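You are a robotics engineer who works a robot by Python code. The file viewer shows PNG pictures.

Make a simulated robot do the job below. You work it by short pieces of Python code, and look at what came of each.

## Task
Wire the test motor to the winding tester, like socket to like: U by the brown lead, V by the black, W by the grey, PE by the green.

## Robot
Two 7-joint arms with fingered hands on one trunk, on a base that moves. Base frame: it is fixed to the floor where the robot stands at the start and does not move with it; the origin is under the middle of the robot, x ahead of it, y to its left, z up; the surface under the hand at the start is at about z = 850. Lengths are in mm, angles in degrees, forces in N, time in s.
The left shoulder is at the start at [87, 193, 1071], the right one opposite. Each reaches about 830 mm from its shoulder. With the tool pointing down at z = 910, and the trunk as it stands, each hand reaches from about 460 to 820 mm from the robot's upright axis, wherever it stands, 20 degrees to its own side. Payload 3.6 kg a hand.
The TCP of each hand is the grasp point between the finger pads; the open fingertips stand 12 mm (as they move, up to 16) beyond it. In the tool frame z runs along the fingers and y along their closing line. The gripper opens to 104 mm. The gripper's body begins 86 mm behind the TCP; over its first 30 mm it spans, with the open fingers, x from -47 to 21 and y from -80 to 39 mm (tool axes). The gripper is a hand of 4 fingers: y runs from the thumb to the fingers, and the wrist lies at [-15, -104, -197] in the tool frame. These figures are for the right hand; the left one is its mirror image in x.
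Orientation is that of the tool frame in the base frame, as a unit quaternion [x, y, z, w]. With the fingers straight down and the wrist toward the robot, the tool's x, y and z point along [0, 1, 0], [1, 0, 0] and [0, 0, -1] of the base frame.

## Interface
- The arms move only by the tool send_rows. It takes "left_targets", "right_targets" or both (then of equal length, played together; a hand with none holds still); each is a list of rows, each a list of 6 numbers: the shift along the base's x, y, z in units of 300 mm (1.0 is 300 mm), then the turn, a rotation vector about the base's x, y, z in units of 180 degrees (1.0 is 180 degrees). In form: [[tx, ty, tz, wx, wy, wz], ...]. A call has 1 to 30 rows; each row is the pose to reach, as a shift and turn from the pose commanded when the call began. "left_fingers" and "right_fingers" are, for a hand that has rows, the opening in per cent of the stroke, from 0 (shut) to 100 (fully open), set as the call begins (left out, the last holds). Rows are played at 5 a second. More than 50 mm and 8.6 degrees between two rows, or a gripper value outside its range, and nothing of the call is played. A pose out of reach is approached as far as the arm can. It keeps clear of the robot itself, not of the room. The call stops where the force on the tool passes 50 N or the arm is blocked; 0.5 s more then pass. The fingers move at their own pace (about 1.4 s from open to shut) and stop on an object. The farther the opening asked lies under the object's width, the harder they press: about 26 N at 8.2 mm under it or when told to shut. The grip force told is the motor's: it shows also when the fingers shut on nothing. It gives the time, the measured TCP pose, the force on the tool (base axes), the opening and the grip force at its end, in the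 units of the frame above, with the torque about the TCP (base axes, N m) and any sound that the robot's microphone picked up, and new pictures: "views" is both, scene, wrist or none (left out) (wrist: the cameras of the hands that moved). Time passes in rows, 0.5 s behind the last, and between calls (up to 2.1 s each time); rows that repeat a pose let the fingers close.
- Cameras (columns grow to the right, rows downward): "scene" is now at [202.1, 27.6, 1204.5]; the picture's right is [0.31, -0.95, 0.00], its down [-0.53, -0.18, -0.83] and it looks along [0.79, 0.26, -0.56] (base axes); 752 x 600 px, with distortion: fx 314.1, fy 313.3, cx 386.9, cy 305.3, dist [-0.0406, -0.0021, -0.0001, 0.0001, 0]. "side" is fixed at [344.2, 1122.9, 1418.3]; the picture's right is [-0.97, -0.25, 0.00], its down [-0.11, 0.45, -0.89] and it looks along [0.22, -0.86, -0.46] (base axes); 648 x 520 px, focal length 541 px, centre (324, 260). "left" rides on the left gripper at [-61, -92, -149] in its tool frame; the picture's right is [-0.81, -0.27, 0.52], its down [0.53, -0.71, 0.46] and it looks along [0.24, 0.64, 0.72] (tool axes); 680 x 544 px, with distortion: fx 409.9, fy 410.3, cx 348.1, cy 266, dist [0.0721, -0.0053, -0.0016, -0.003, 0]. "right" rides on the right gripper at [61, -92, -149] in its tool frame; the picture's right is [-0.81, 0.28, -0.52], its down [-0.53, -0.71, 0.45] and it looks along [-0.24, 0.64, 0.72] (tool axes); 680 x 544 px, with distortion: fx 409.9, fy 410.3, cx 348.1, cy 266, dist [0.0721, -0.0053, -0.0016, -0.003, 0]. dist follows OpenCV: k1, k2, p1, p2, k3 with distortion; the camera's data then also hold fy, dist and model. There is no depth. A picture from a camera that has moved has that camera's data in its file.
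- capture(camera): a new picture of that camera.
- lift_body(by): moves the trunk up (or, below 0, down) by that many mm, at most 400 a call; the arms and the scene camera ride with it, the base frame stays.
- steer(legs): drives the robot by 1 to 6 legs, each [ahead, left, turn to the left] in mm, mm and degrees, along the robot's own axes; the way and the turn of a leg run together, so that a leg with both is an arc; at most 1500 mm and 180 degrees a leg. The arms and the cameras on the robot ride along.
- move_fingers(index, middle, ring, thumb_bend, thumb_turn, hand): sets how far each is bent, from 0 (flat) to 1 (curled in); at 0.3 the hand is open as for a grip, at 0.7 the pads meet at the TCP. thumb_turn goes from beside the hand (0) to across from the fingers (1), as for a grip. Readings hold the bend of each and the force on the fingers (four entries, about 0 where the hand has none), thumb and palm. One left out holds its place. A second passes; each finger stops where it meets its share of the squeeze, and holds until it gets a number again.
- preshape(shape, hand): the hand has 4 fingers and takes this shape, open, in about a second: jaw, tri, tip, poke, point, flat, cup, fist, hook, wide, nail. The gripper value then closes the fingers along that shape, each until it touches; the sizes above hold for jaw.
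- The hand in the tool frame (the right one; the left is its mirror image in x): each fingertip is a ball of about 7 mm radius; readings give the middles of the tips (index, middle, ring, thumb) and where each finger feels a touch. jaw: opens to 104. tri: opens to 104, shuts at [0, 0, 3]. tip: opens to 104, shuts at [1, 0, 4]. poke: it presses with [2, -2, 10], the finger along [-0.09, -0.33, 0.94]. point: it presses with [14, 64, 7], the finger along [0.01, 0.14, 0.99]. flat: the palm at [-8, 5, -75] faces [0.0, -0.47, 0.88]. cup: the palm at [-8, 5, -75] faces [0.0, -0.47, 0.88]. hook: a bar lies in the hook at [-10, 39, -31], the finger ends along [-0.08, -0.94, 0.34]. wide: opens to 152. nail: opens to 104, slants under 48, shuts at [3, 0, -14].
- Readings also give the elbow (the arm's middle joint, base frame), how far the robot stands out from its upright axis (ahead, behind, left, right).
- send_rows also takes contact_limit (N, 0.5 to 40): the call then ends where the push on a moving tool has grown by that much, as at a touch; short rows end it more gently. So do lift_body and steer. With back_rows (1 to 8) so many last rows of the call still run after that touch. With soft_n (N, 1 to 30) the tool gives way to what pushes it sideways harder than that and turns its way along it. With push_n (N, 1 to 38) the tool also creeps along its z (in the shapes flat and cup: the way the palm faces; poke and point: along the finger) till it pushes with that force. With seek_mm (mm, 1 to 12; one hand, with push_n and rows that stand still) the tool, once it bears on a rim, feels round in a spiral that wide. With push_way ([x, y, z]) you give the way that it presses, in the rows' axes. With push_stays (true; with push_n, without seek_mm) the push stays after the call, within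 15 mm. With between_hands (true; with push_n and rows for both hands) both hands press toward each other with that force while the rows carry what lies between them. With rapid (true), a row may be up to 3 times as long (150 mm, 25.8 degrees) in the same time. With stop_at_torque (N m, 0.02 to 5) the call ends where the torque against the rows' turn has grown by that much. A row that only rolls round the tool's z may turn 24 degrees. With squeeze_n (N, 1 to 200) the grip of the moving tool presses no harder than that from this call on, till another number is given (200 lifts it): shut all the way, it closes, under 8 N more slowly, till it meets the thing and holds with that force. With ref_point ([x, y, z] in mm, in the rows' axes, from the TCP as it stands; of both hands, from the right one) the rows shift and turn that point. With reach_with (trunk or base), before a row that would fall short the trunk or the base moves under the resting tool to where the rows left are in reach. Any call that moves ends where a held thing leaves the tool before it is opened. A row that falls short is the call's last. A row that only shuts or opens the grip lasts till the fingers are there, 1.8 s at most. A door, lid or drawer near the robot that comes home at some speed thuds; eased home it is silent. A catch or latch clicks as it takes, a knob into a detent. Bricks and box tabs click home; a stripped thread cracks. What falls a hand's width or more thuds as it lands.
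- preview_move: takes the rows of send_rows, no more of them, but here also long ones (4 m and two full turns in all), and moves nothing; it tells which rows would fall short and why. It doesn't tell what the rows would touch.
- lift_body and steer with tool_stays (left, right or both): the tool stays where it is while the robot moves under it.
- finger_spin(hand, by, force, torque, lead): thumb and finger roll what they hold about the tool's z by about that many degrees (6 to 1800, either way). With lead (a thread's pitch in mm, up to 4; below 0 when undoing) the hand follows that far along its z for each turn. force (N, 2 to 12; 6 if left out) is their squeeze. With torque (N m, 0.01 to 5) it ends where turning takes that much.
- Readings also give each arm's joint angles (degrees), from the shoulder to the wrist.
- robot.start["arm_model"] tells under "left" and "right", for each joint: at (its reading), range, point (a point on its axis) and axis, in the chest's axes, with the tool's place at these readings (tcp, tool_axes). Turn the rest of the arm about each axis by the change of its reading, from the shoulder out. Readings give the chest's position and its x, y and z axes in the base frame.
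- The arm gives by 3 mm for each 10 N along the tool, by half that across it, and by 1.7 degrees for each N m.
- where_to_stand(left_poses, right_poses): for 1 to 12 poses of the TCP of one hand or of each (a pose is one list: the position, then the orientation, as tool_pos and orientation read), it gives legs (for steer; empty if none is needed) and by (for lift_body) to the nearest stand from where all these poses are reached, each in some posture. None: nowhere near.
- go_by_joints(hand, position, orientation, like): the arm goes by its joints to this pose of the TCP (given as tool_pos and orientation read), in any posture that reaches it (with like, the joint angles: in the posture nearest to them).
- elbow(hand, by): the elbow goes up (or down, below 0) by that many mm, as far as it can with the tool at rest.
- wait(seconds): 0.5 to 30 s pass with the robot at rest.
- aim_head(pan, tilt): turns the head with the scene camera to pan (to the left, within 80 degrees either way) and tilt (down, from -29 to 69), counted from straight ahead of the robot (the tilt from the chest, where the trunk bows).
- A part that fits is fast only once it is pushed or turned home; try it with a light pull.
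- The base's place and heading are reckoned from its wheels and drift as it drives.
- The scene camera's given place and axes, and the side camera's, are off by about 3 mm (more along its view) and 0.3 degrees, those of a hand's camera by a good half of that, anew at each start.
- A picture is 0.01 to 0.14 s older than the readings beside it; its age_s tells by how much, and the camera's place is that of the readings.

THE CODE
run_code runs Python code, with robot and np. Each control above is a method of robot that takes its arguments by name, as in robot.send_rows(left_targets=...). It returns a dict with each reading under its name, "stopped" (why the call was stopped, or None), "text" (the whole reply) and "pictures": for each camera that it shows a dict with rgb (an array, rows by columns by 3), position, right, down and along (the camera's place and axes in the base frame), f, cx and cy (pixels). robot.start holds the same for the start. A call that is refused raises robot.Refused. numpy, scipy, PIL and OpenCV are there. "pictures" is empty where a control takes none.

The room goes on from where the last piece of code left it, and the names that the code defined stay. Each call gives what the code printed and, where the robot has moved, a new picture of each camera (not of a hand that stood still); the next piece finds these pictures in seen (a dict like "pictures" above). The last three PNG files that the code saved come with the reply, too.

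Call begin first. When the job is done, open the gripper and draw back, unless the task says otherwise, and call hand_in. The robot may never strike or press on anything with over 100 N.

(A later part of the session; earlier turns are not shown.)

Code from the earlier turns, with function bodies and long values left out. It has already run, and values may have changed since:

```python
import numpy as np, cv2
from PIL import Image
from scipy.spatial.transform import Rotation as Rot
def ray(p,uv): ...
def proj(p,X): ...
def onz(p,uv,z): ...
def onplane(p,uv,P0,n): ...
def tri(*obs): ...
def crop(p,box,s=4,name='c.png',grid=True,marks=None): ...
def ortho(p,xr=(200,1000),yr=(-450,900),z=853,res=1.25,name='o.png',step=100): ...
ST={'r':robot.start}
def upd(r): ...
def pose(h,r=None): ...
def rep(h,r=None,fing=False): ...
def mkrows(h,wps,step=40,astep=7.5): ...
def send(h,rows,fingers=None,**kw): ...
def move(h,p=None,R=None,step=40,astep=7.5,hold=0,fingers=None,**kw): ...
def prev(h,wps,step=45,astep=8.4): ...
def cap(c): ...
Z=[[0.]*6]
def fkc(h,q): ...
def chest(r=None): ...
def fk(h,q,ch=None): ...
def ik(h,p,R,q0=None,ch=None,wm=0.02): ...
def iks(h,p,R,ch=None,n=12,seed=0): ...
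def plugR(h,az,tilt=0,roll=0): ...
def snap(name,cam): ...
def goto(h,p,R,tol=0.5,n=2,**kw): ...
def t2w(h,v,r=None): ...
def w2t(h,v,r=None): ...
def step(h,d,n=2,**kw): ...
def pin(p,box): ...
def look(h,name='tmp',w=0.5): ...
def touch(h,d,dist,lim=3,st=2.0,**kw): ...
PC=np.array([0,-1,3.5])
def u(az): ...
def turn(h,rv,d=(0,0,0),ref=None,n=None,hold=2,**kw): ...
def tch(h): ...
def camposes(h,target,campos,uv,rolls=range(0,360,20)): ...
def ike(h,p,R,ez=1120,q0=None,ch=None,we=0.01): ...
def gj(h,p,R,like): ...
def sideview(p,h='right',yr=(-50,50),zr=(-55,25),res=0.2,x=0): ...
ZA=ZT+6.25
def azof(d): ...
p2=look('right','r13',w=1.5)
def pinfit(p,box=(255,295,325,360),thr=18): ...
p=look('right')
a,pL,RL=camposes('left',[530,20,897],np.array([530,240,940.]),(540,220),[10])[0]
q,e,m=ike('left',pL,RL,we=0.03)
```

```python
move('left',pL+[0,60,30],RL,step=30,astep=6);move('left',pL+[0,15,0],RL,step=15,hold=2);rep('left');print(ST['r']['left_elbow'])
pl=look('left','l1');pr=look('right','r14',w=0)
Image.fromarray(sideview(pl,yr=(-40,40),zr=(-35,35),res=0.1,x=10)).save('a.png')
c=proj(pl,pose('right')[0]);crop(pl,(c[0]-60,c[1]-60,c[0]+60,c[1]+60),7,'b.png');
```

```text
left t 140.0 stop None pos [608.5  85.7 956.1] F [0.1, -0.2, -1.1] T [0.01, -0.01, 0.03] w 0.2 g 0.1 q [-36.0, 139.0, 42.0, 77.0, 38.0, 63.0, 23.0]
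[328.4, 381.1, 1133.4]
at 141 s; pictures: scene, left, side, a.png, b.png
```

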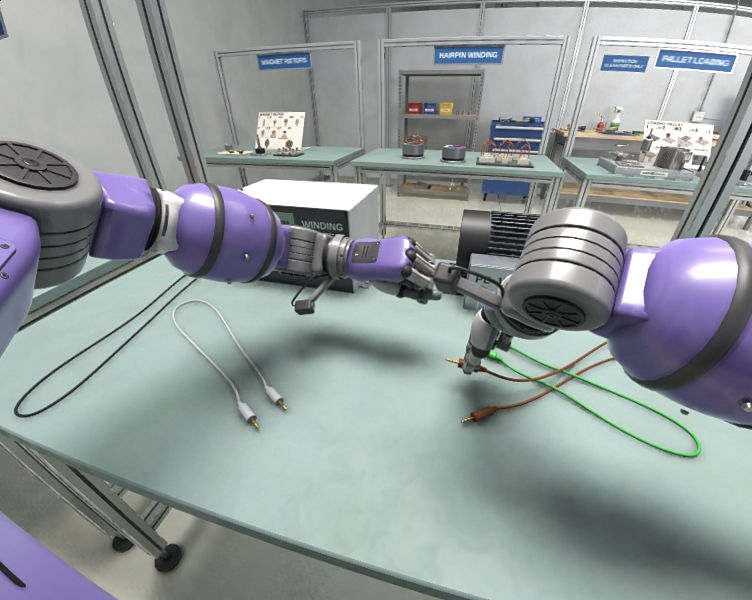

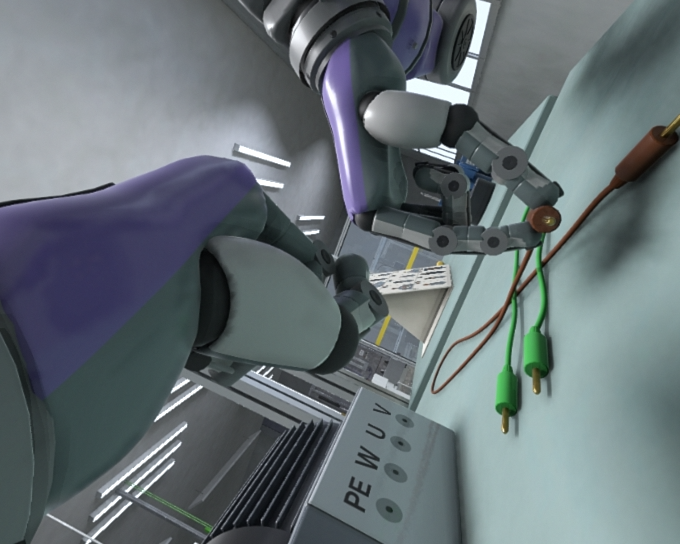

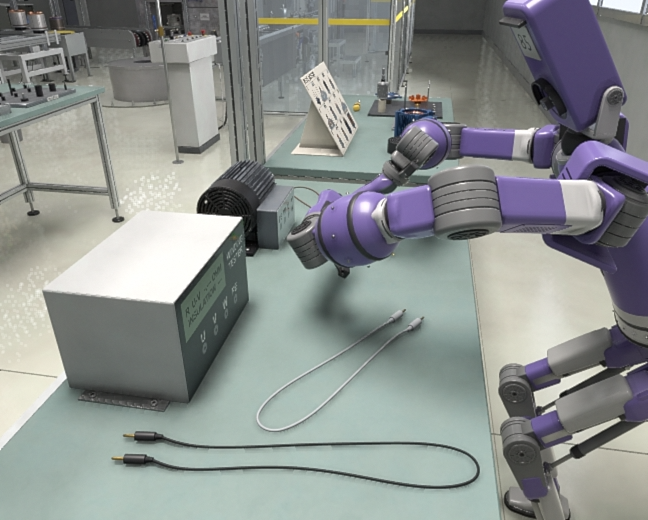

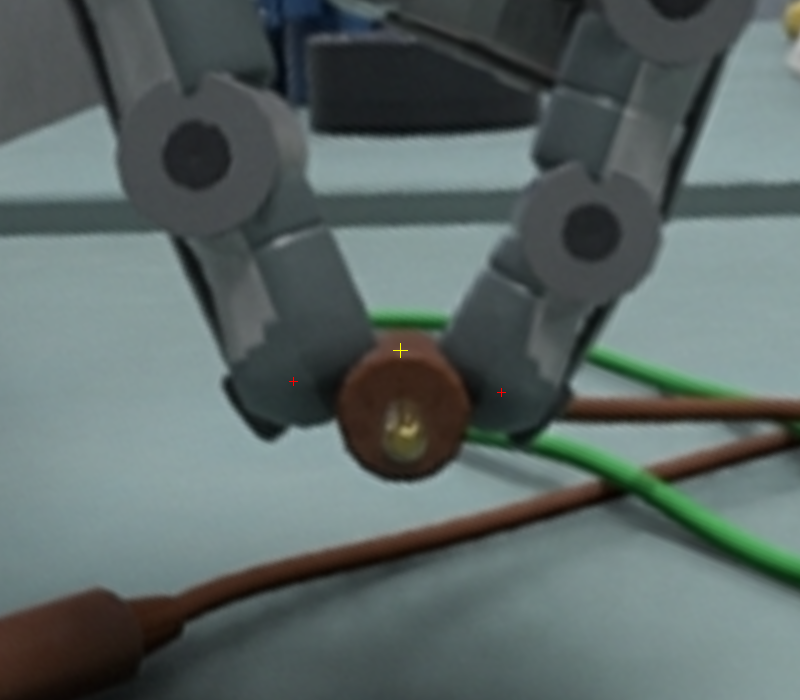

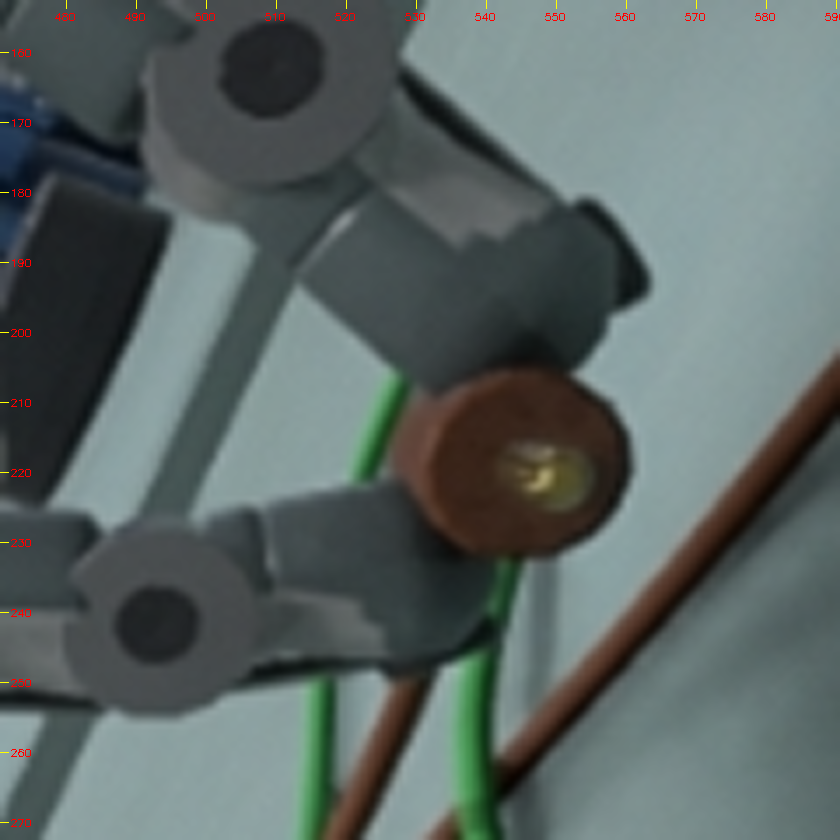

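```python
a,b,_=pinfit(pr)
T,e1=tri((pr,a),(pl,(549.5,220.6)));B,e2=tri((pr,b),(pl,(546.3,218.6)))
toT=lambda p,X:p['tR'].inv().apply(X-p['tp'])
print(T,B,e1,e2,toT(pr,T),toT(pr,B),(T-B)/np.linalg.norm(T-B),np.linalg.norm(T-B))
crop(pl,(350,380,470,544),6,'a.png');crop(pr,(390,60,620,200),5,'b.png')
print(tri((pr,(422,110)),(pl,(389,510))),tri((pr,(466,133)),(pl,(396,472))))
```

```text
[528.41  56.76 898.34] [528.5   39.09 896.34] [1.2 1.2] [0.74 0.74] [34.63 -1.35  7.8 ] [16.87 -1.16  6.74] [-0.01  0.99  0.11] 17.788297511918866
(array([728.24,  25.09, 901.42]), array([0.89, 0.89])) (array([730. , -12.1, 901.5]), array([0.66, 0.66]))
at 141 s; pictures: a.png, b.png
```

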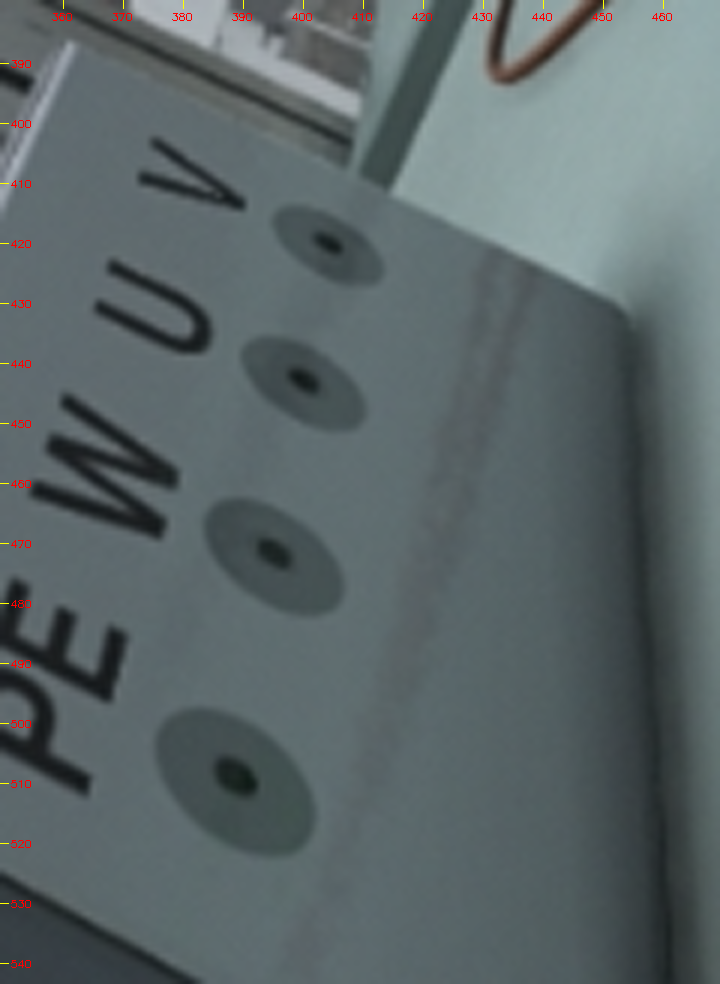

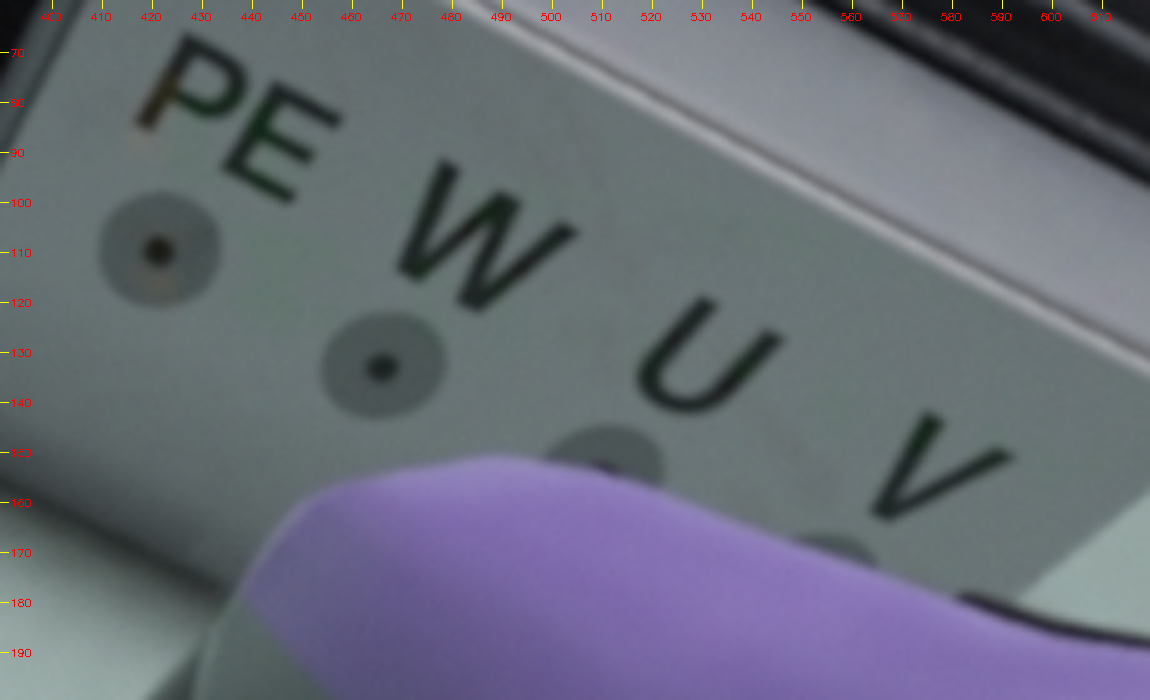

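```python
TT=toT(pr,T);DT=toT(pr,T)-toT(pr,B);DT/=np.linalg.norm(DT)
def insR(h,dt,az,roll):
    t=np.degrees(np.arctan2(dt[2],abs(dt[0])));R0=plugR(h,az,t,roll)
    return Rot.align_vectors([u(az)],[R0.apply(dt)])[0]*R0
move('left',pL+[-80,200,130],RL);rep('left')
Ri=insR('right',DT,3.5,30)
wp=[([545,0,960],plugR('right',75,8,8)),([550,-55,960],Ri)]
print(prev('right',wp)['text'])
for P_,R_ in wp:
    r=move('right',P_,R_,step=15,astep=5);rep('right')
p=look('right');print(pinfit(p),ST['r']['right_elbow'])
```

```text
left t 142.4 stop None pos [ 527.2  273.8 1086.2] F [-0.1, -0.4, 0.4] T [-0.01, -0.01, -0.02] w 0.2 g 0.1 q [-8.0, 117.0, 29.0, 76.0, 23.0, 84.0, 46.0]
every row is in reach
right fingertips at the last pose, as now bent (base frame): [[555.0, -60.0, 952.0], [541.0, -83.0, 1011.0], [524.0, -85.0, 1018.0], [552.0, -45.0, 962.0]]
right t 143.9 stop None pos [544.1   1.  961.3] F [0.7, 0.0, 0.3] T [0.02, 0.0, -0.02] w 6.6 g 14.5 q [125.0, 22.0, -72.0, 102.0, -116.0, 101.0, -89.0]
right t 147.5 stop None pos [551.1 -55.6 959.4] F [0.3, 0.8, 0.2] T [0.01, 0.01, 0.02] w 7.3 g 5.0 q [138.0, 26.0, -88.0, 88.0, -84.0, 103.0, -30.0]
(array([273.75, 322.64]), array([319.8 , 346.01]), np.float64(26.913303452634832)) [372.7, -308.4, 1134.3]
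at 148 s; pictures: scene, right, left, side
```

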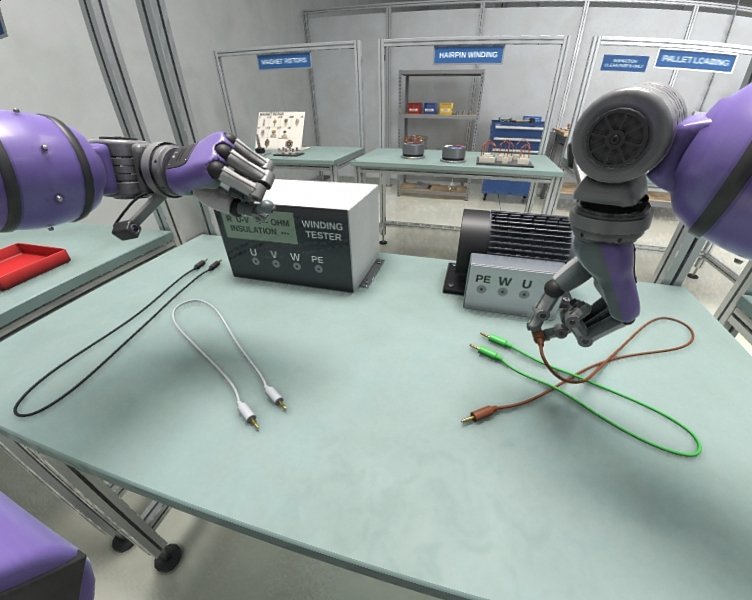

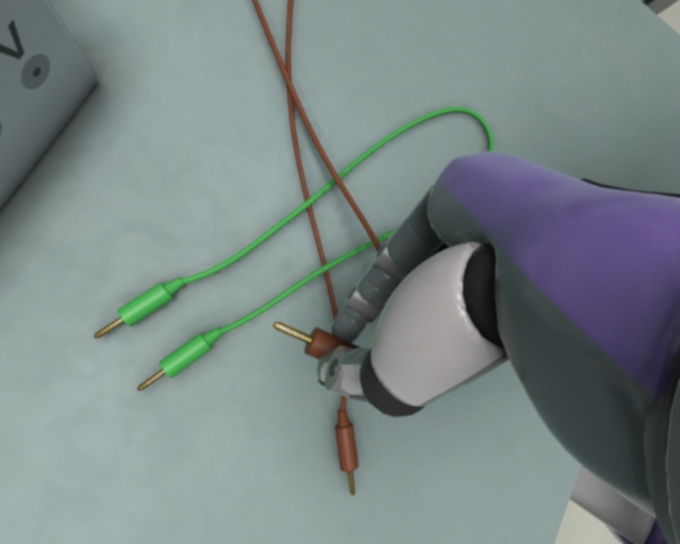

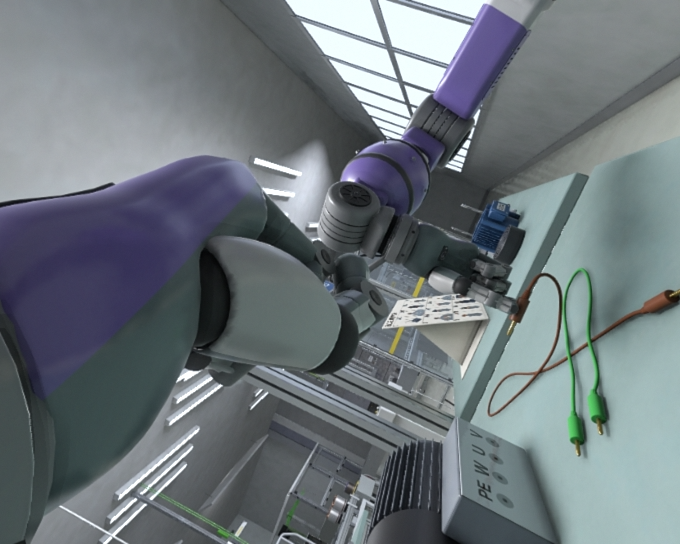

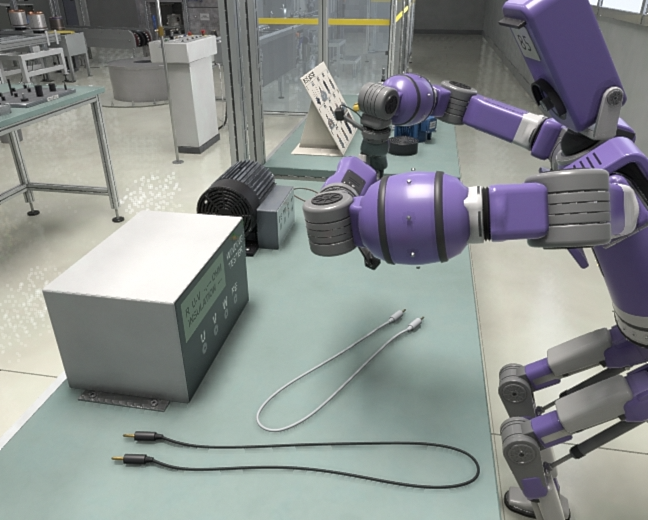

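```python
rep('right',fing=True);print(tch('right'));print(r['text'])
crop(p,(260,290,400,420),5,'a.png');pl=snap('tmp','left');c=proj(pl,pose('right')[0]);crop(pl,(c[0]-60,c[1]-60,c[0]+60,c[1]+60),7,'b.png');crop(seen['scene'],(500,270,640,400),6,'c.png');
```

```text
right t 148.0 stop None pos [551.2 -55.8 959.3] F [0.7, -1.3, 0.2] T [-0.01, -0.01, -0.02] w 7.3 g 5.1 q [138.0, 26.0, -88.0, 88.0, -84.0, 103.0, -30.0]
   tips [[0.9, 8.8, 4.0], [-7.9, -4.2, -51.5], [-24.9, -6.6, -59.9], [0.3, -10.9, 3.3]] ff [3.8, 0.0, 0.0, 0.0, 3.7, 0.1] bend [0.67, 0.96, 0.98, 0.67, 1.0]
[[-0.1, 5.4, 6.1], None, None, [0.7, -5.9, 6.1]]
clock: 147.5
left_tool_pos: [527.3, 273.7, 1085.8]
left_orientation: [0.867, -0.093, 0.288, 0.397]
left_ft_force: [-0.1, -0.4, 0.5]
left_ft_torque: [0.03, -0.01, 0.0]
left_width: 0.2
left_gripper_force: 0.0
left_shape: fist
left_bend: [1.0, 1.0, 1.0, 0.85, 0.85]
left_finger forces: [0.1, 0.0, 0.0, 0.0, 0.0, 0.1]
left_fingertips: [[-5.1, -5.5, -57.7], [9.2, -6.8, -57.9], [24.4, -9.9, -61.7], [-19.9, 18.3, -20.5]]
left_joint angles: [-7.4, 117.5, 28.8, 75.8, 23.0, 83.8, 45.2]
left_elbow: [207.8, 463.2, 1169.4]
right_tool_pos: [551.1, -55.6, 959.4]
right_orientation: [0.966, 0.02, 0.019, -0.257]
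right_ft_force: [0.3, 0.8, 0.2]
right_ft_torque: [0.01, 0.01, 0.02]
right_width: 7.3
right_gripper_force: 5.0
right_shape: tip
right_bend: [0.67, 0.96, 0.98, 0.67, 1.0]
right_finger forces: [3.8, 0.0, 0.0, 0.0, 3.6, 0.1]
right_fingertips: [[0.9, 8.8, 4.0], [-7.9, -4.2, -51.5], [-24.9, -6.6, -59.9], [0.3, -10.9, 3.3]]
right_touch: [[0.0, 4.9, 5.5], -, -, [0.0, -5.5, 5.8]]
right_joint angles: [137.6, 26.4, -88.5, 88.5, -84.2, 102.7, -29.5]
right_elbow: [372.7, -308.4, 1134.3]
right joints allow a turn about the tool's z of: [240.0, -120.0]
trunk travel left (down, up): [-299.0, 237.0]
robot x, y, heading: [0.1, -0.3, 0.2]
stands out: [620.0, 285.0, 550.0, 369.0]
chest position: [70.1, 1.5, 1080.0]
chest axes: [[0.8255, 0.0, -0.5643], [0.0, 1.0, -0.0001], [0.5643, 0.0001, 0.8255]]
head pan, tilt: [18.2, 34.2]
at 148 s; pictures: a.png, b.png, c.png
```

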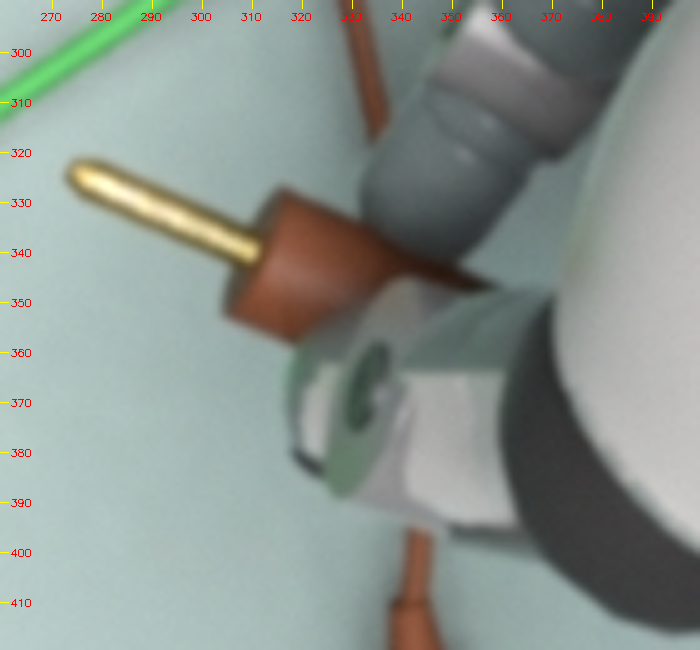

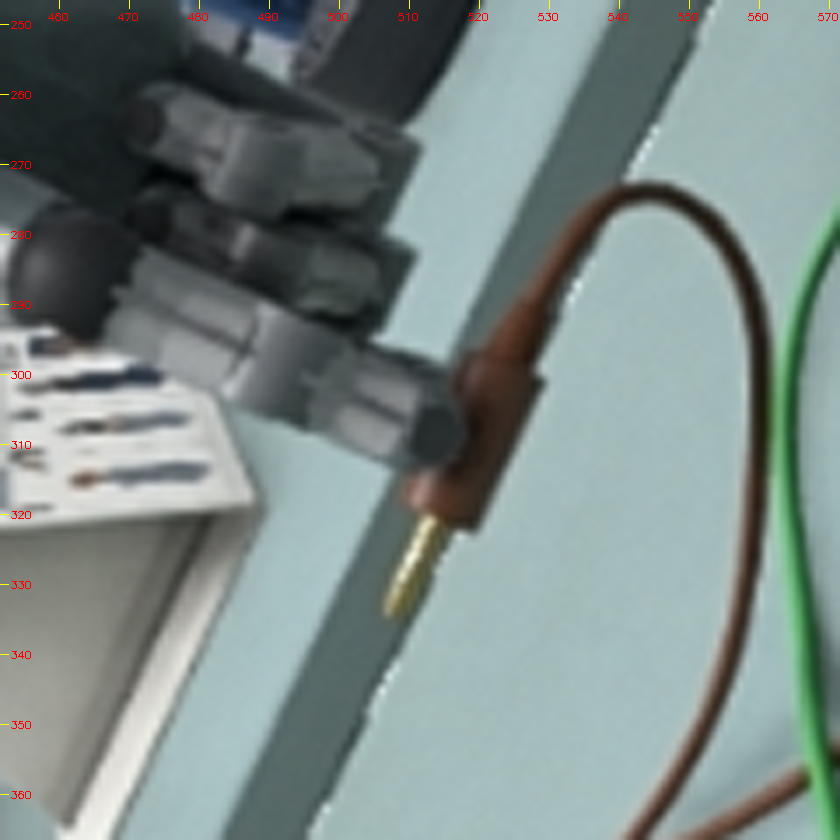

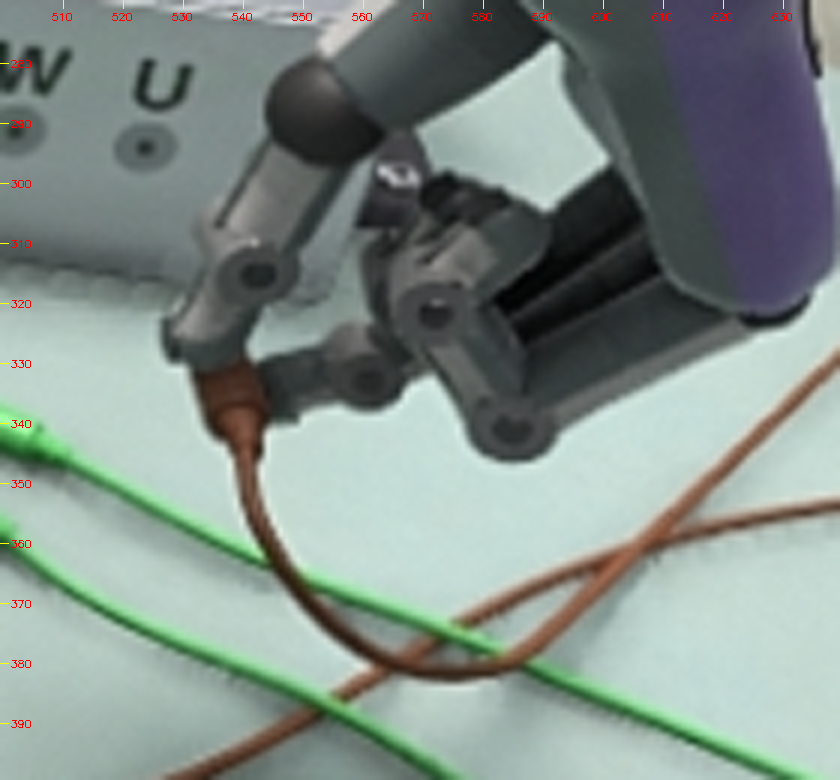

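```python
Rp=plugR('right',45,4,2)
print(prev('right',[([640,-100,920],Rp),([668,-95,880],Rp)])['text'])
r=move('right',[640,-100,915],Rp,step=12,astep=4);rep('right',fing=True);print(tch('right'))
p=look('right');print(pinfit(p))
```

```text
every row is in reach
right fingertips at the last pose, as now bent (base frame): [[676.0, -100.0, 875.0], [659.0, -102.0, 931.0], [645.0, -113.0, 937.0], [661.0, -87.0, 877.0]]
right t 150.9 stop None pos [ 641.2 -101.3  913.4] F [-0.5, 0.5, 0.8] T [0.0, 0.02, 0.03] w 7.3 g 5.2 q [138.0, 22.0, -102.0, 83.0, -112.0, 91.0, -73.0]
   tips [[0.9, 8.8, 4.0], [-7.9, -4.2, -51.5], [-24.9, -6.6, -59.9], [0.3, -10.9, 3.3]] ff [3.7, 0.1, 0.0, 0.1, 3.7, 0.0] bend [0.67, 0.96, 0.98, 0.67, 1.0]
[[0.8, 4.8, 6.4], None, None, [0.1, -6.0, 5.8]]
(array([274.52, 321.61]), array([310.93, 339.04]), np.float64(25.576976941103684))
at 151 s; pictures: scene, right, side
```

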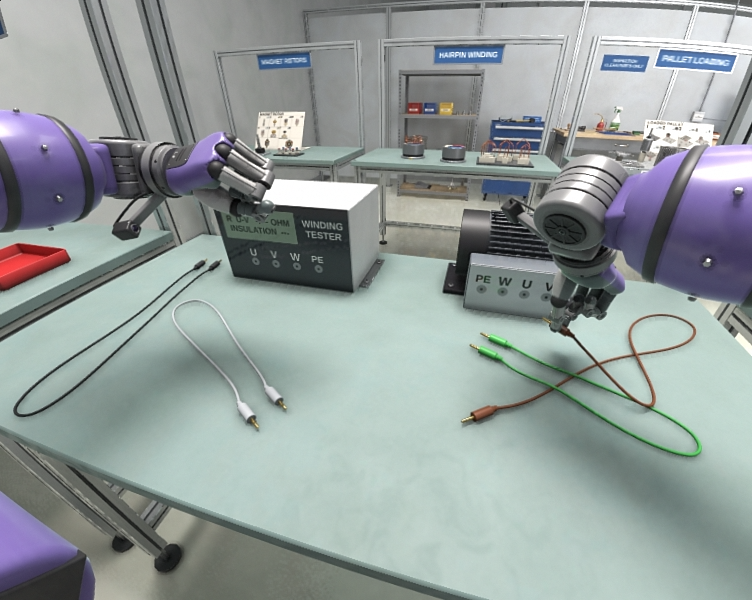

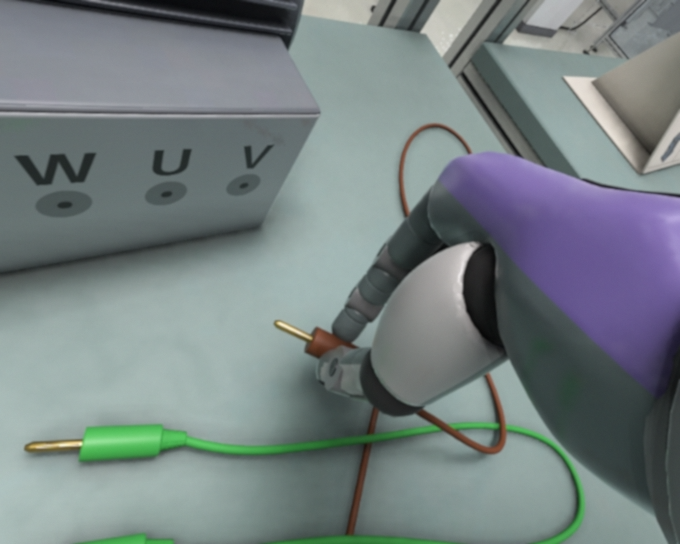

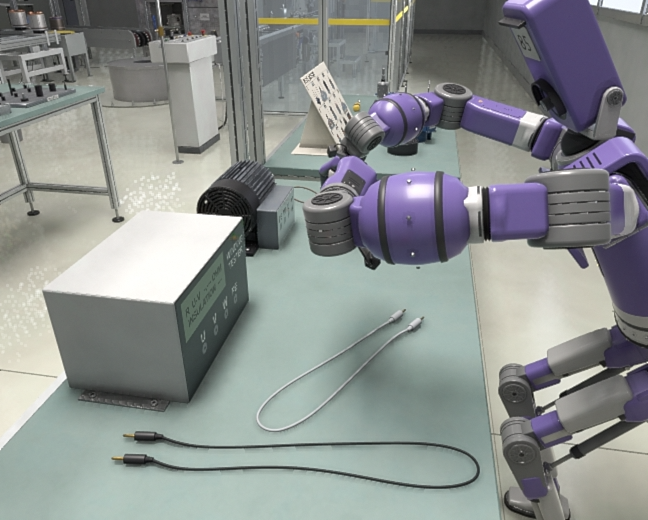

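```python
Rp=plugR('right',55,4,2)
r=move('right',[675,-70,895],Rp,step=10,astep=4);r=move('right',[675,-70,872],Rp,step=8,hold=1);rep('right')
r=touch('right',[0,0,-1],16,lim=2.5,st=1);rep('right',fing=True);print(tch('right'))
p=look('right');print(pinfit(p))
r=send('right',Z*5,fingers=24);rep('right',fing=True)
p=look('right');print(pinfit(p));crop(p,(250,280,410,430),5,'a.png');
```

```text
right t 153.9 stop None pos [674.7 -69.  872.8] F [0.0, 0.4, -0.3] T [-0.05, -0.03, -0.02] w 7.3 g 5.3 q [132.0, 17.0, -103.0, 74.0, -115.0, 80.0, -83.0]
right t 156.3 stop stopped in row 10 (right hand): the force on the tool changed by as much as was asked; the commanded pose now lies on the row's line, as far along as the tool got pos [675.2 -68.3 865.8] F [-0.3, 0.4, 1.8] T [0.01, 0.01, -0.01] w 7.3 g 5.0 q [133.0, 17.0, -104.0, 74.0, -115.0, 80.0, -82.0]
   tips [[0.9, 8.8, 4.0], [-7.9, -4.2, -51.5], [-24.9, -6.6, -59.9], [0.3, -10.9, 3.3]] ff [4.0, 0.0, 0.0, 0.0, 5.1, 0.0] bend [0.68, 0.96, 0.98, 0.67, 1.0]
[[1.3, 5.2, 6.0], None, None, [-0.2, -6.1, 6.2]]
(array([274.14, 321.34]), array([310.23, 338.69]), np.float64(25.66583463369508))
right t 159.0 stop None pos [675.1 -68.4 865.4] F [0.4, -0.1, 0.1] T [-0.02, 0.01, -0.02] w 25.0 g 0.0 q [133.0, 17.0, -104.0, 74.0, -115.0, 80.0, -82.0]
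   tips [[-0.3, 18.9, 4.4], [-8.5, -4.1, -47.2], [-24.9, -7.3, -54.5], [-0.5, -19.7, 2.7]] ff [0.0, 0.0, 0.1, 0.1, 0.1, 0.1] bend [0.6, 0.93, 0.95, 0.6, 1.0]
(array([285.17, 307.95]), array([314.34, 334.76]), np.float64(42.59173147334502))
at 160 s; pictures: scene, right, side, a.png
```

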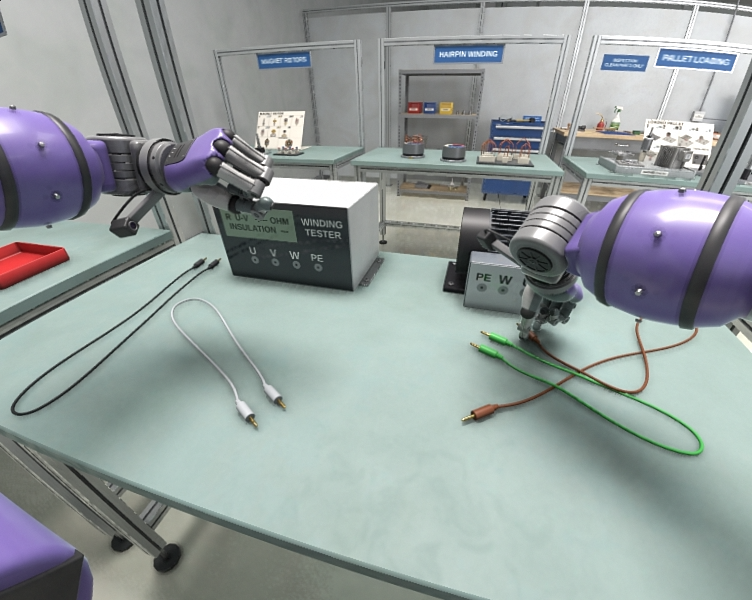

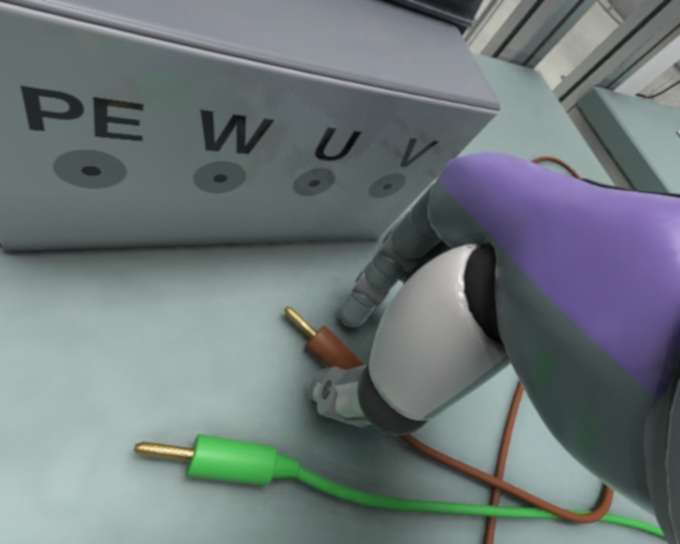

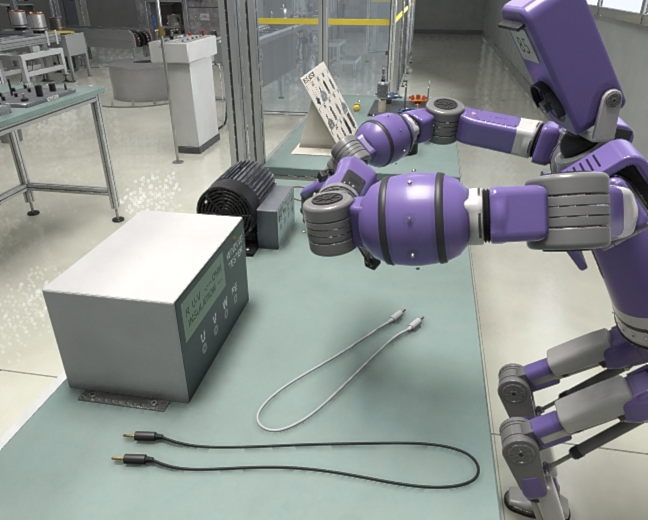

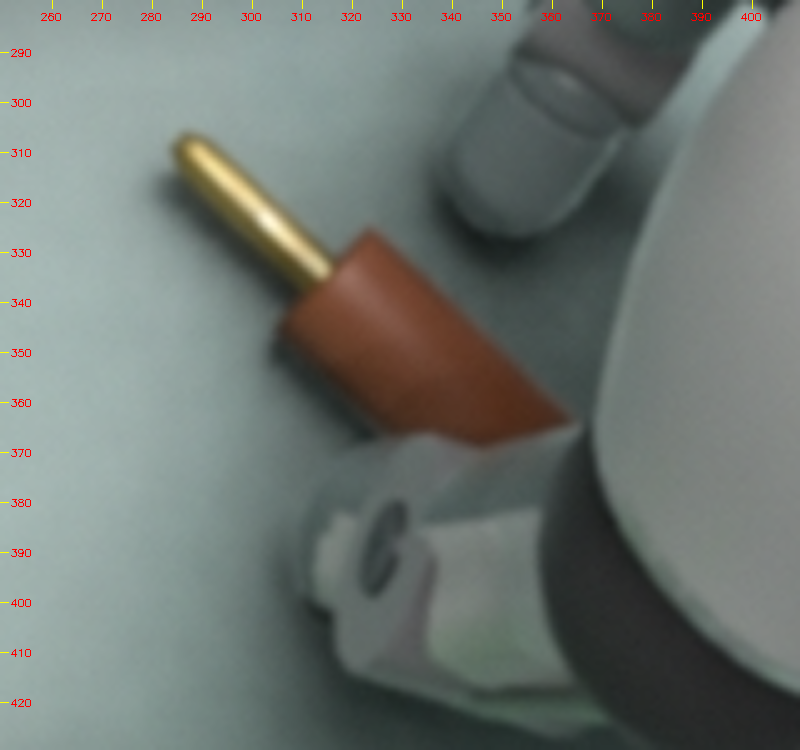

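```python
turn('right',[0,0,0],[0,0,50],n=3,hold=0)
move('right',[575,-110,960],plugR('right',40,8,2))
move('left',[480,330,1130],None)
r=upd(robot.steer(legs=[[90,30,3.3]]));print(r['stopped'],r['robot x, y, heading'],r['chest position'],r['trunk travel left (down, up)']);rep('right');rep('left')
```

```text
None [87.3, 33.8, 3.6] [160.3, 37.0, 1078.8] [-296.0, 240.0]
right t 163.9 stop None pos [669.5 -41.3 958.3] F [0.5, 0.2, 0.4] T [0.03, 0.02, -0.01] w 25.0 g 0.0 q [144.0, 30.0, -99.0, 103.0, -107.0, 99.0, -58.0]
left t 163.9 stop None pos [ 550.1  389.8 1128.1] F [-0.5, 0.2, 0.1] T [-0.02, -0.02, -0.03] w 0.2 g 0.1 q [6.0, 110.0, 25.0, 73.0, 16.0, 92.0, 56.0]
at 164 s; pictures: scene, right, left, side
```

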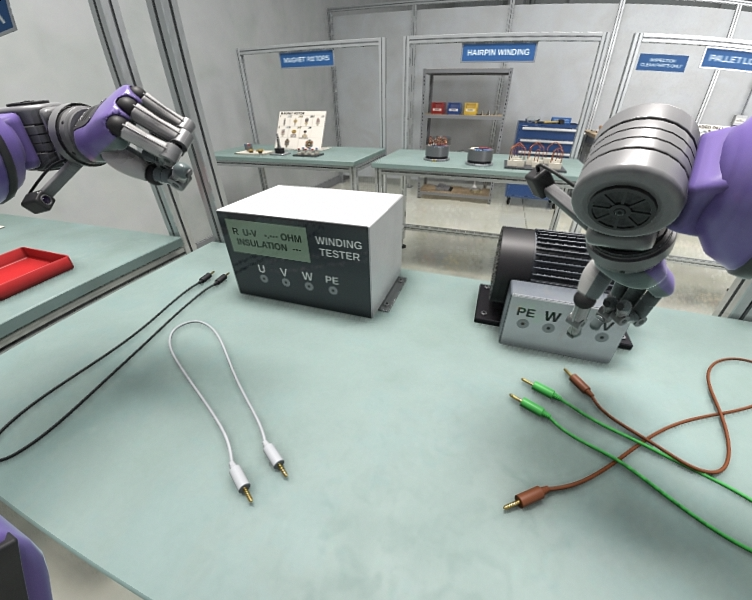

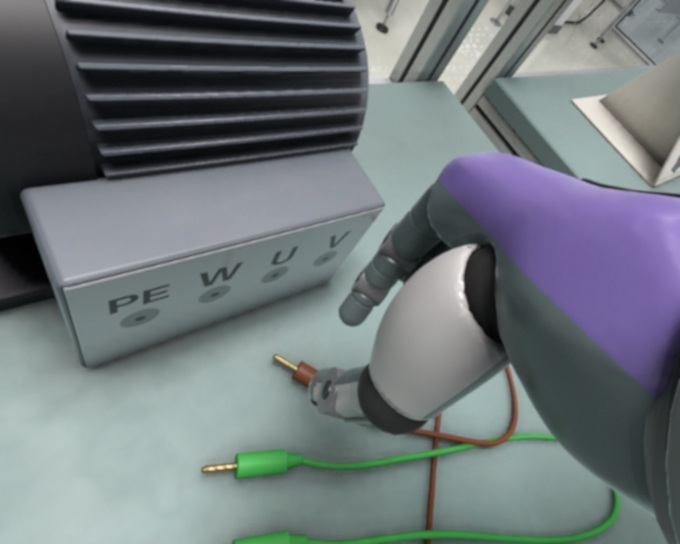

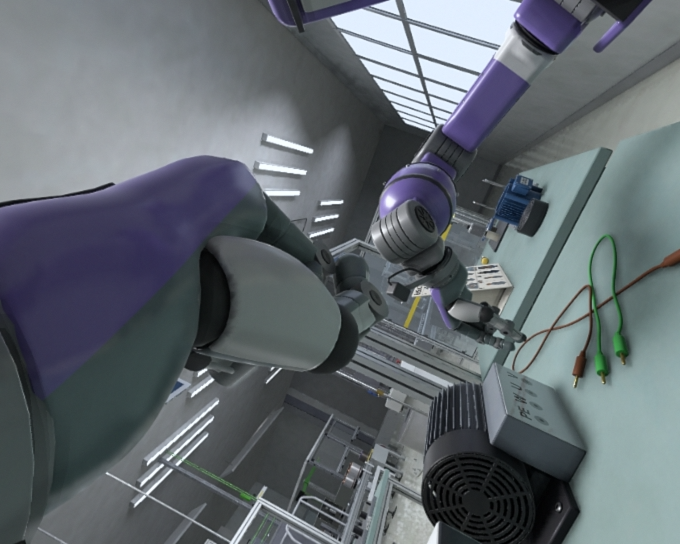

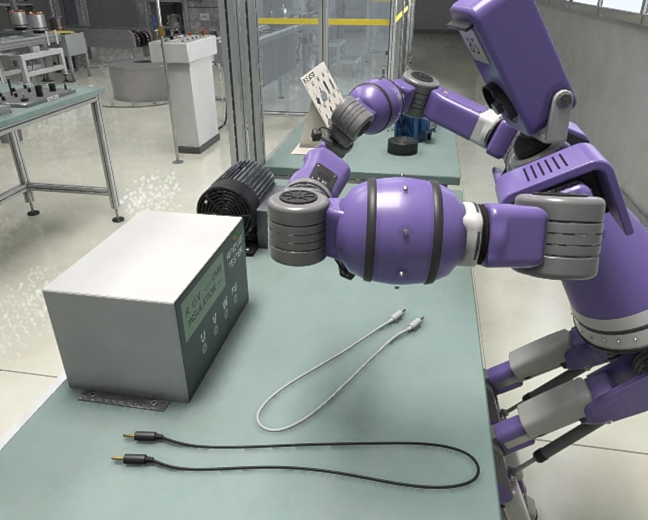

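```python
p=look('right');t=onz(p,(273,355),ZA);f=onz(p,(296,370),ZA);print(t,f,azof(t-f))
def hover(h,f,az,tilt=6,roll=2,z=882,back=14,side=3,fingers=24):
    sg=1 if h=='right' else -1
    R=plugR(h,az,tilt,roll);g=np.array(f)-back*u(az)-R.apply(PC)-side*u(az+90*sg)*-1;g[2]=z
    cur=pose(h)[0]
    if np.linalg.norm(cur[:2]-g[:2])>25 or np.degrees((pose(h)[1]*R.inv()).magnitude())>20:
        r=move(h,[g[0],g[1],max(cur[2],z+45)],R,fingers=fingers)
        if r['stopped']:print(r['stopped']);return
    r=move(h,g,R,step=20,hold=1,fingers=fingers);rep(h)
    return look(h)
p=hover('right',f,azof(t-f));print(pinfit(p,(240,300,330,385)));crop(p,(230,280,410,430),5,'a.png');
```

```text
[699.19 -44.25 856.75] [684.39 -54.79 856.75] 35.43251293136831
right t 165.7 stop None pos [670.1 -63.8 883.4] F [-0.5, 0.3, -0.1] T [-0.01, 0.0, -0.02] w 25.0 g 0.1 q [137.0, 30.0, -104.0, 102.0, -112.0, 99.0, -50.0]
(array([266.55, 327.78]), array([300.33, 343.01]), np.float64(24.25841535478661))
at 166 s; pictures: scene, right, side, a.png
```

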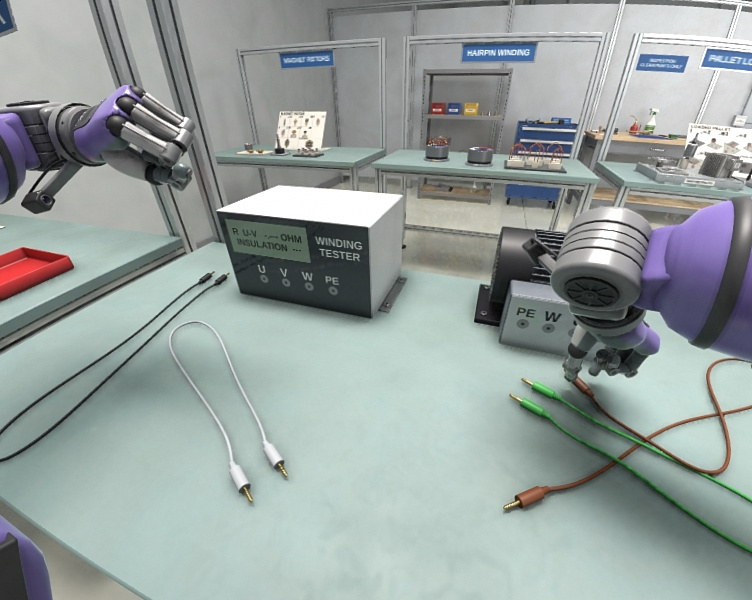

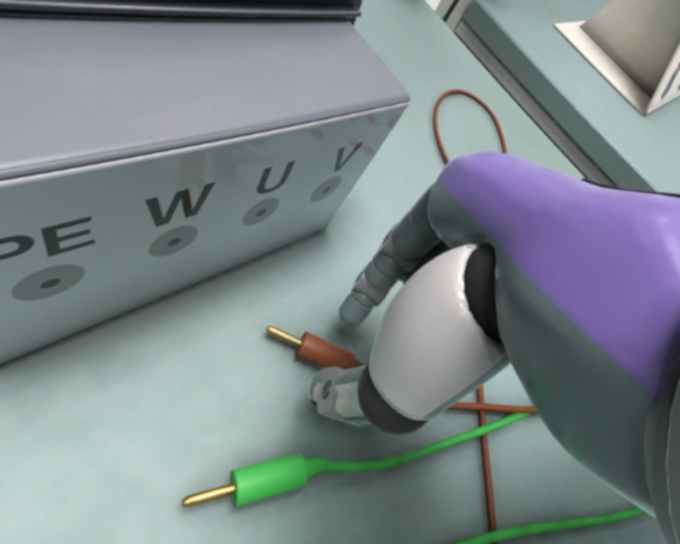

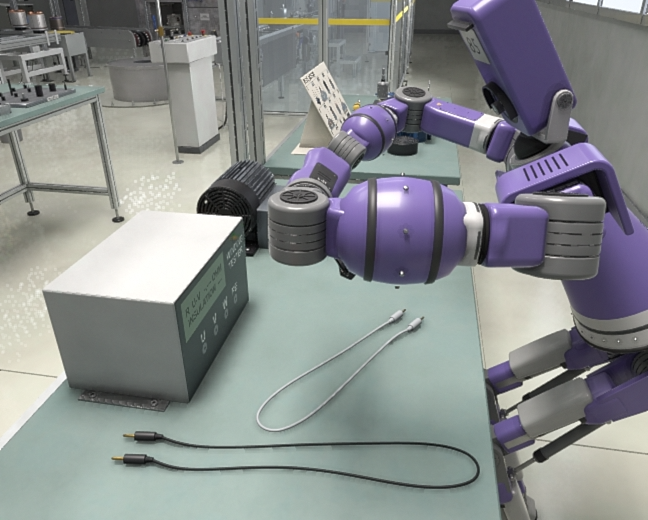

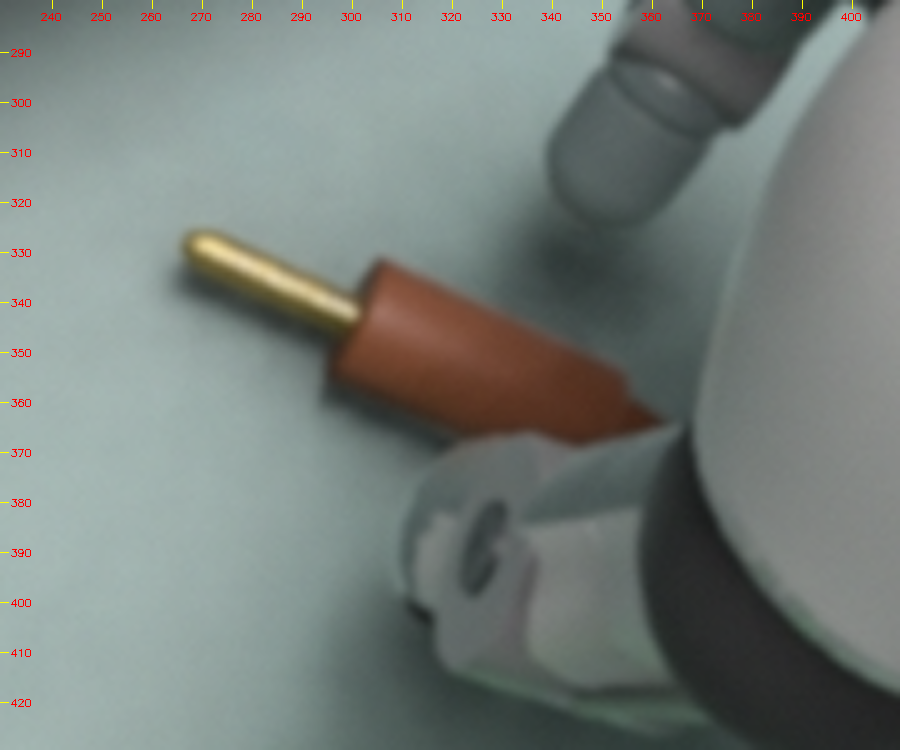

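```python
def grasp(h,p,a,b,tilt=6,roll=2,back=14,sq=10,push=4,lift=15):
    t=onz(p,a,ZA);f=onz(p,b,ZA);az=azof(t-f);L_=np.linalg.norm(t-f);print('plug',t,f,round(az,1),round(L_,1))
    assert 15.5<L_<20.5
    f=t-18*u(az)
    R=plugR(h,az,tilt,roll);g=f-back*u(az)-R.apply(PC)
    rv=np.degrees((R*p['tR'].inv()).as_rotvec())
    d=np.array([g[0]-p['tp'][0],g[1]-p['tp'][1],0]);print('corr',d,rv)
    turn(h,rv,d+[0,0,min(0,878-p['tp'][2])],hold=0)
    turn(h,[0,0,0],[0,0,-8],n=2,hold=1)
    r=touch(h,[0,0,-1],16,lim=3,st=1.5);rep(h);print(tch(h))
    assert r['stopped'] and pose(h)[0][2]<865.5
    r=send(h,Z*11,fingers=0,squeeze_n=5,push_n=push,push_way=[0,0,-1]);rep(h);print(tch(h))
    r=send(h,Z*4,squeeze_n=sq,push_n=push,push_way=[0,0,-1]);rep(h);print(tch(h))
    r=turn(h,[0,0,0],[0,0,lift],n=3,hold=1);rep(h,fing=True);print(tch(h))
    return look(h)
a,b,_=pinfit(p,(240,300,330,385))
p=grasp('right',p,a,b);print(pinfit(p));crop(p,(260,280,400,420),5,'a.png');
```

```text
plug [698.33 -44.85 856.75] [684.22 -56.   856.75] 38.3 18.0
corr [ 3.02 -3.1   0.  ] [-0.03  0.29  2.8 ]
right t 169.6 stop stopped in row 8 (right hand): the force on the tool changed by as much as was asked; the commanded pose now lies on the row's line, as far along as the tool got pos [674.7 -65.8 861.9] F [0.5, 1.0, -0.6] T [-0.01, -0.02, 0.0] w 25.4 g 0.1 q [135.0, 31.0, -105.0, 102.0, -114.0, 96.0, -52.0]
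[[3.1, 21.1, 12.2], None, None, None]
right t 173.4 stop None pos [674.5 -65.9 861.7] F [0.6, 0.4, 4.4] T [0.0, -0.06, 0.0] w 5.5 g 4.9 q [135.0, 31.0, -105.0, 102.0, -114.0, 96.0, -52.0]
[[1.4, 6.8, 8.0], None, None, [-0.1, -8.5, 3.3]]
right t 174.5 stop None pos [672.9 -65.2 863.6] F [0.2, -0.1, 3.6] T [-0.02, -0.02, -0.03] w 4.3 g 9.9 q [135.0, 31.0, -105.0, 102.0, -114.0, 96.0, -52.0]
[[2.3, 5.5, 5.4], None, None, [1.0, -8.2, 4.3]]
right t 175.5 stop None pos [675.1 -66.1 875.7] F [0.3, 0.0, 0.2] T [-0.03, 0.01, 0.02] w 3.4 g 9.8 q [136.0, 31.0, -104.0, 102.0, -113.0, 97.0, -53.0]
   tips [[1.7, 8.7, 5.1], [-8.3, -2.3, -58.1], [-25.1, -4.1, -66.5], [-0.2, -12.5, 3.0]] ff [8.6, 0.1, 0.1, 0.1, 8.9, 0.1] bend [0.66, 1.0, 1.0, 0.67, 1.0]
[[1.9, 4.8, 5.9], None, None, [0.3, -6.9, 5.3]]
(array([278.3 , 318.43]), array([313.85, 337.74]), np.float64(28.50845604588357))
at 176 s; pictures: scene, right, side, a.png
```

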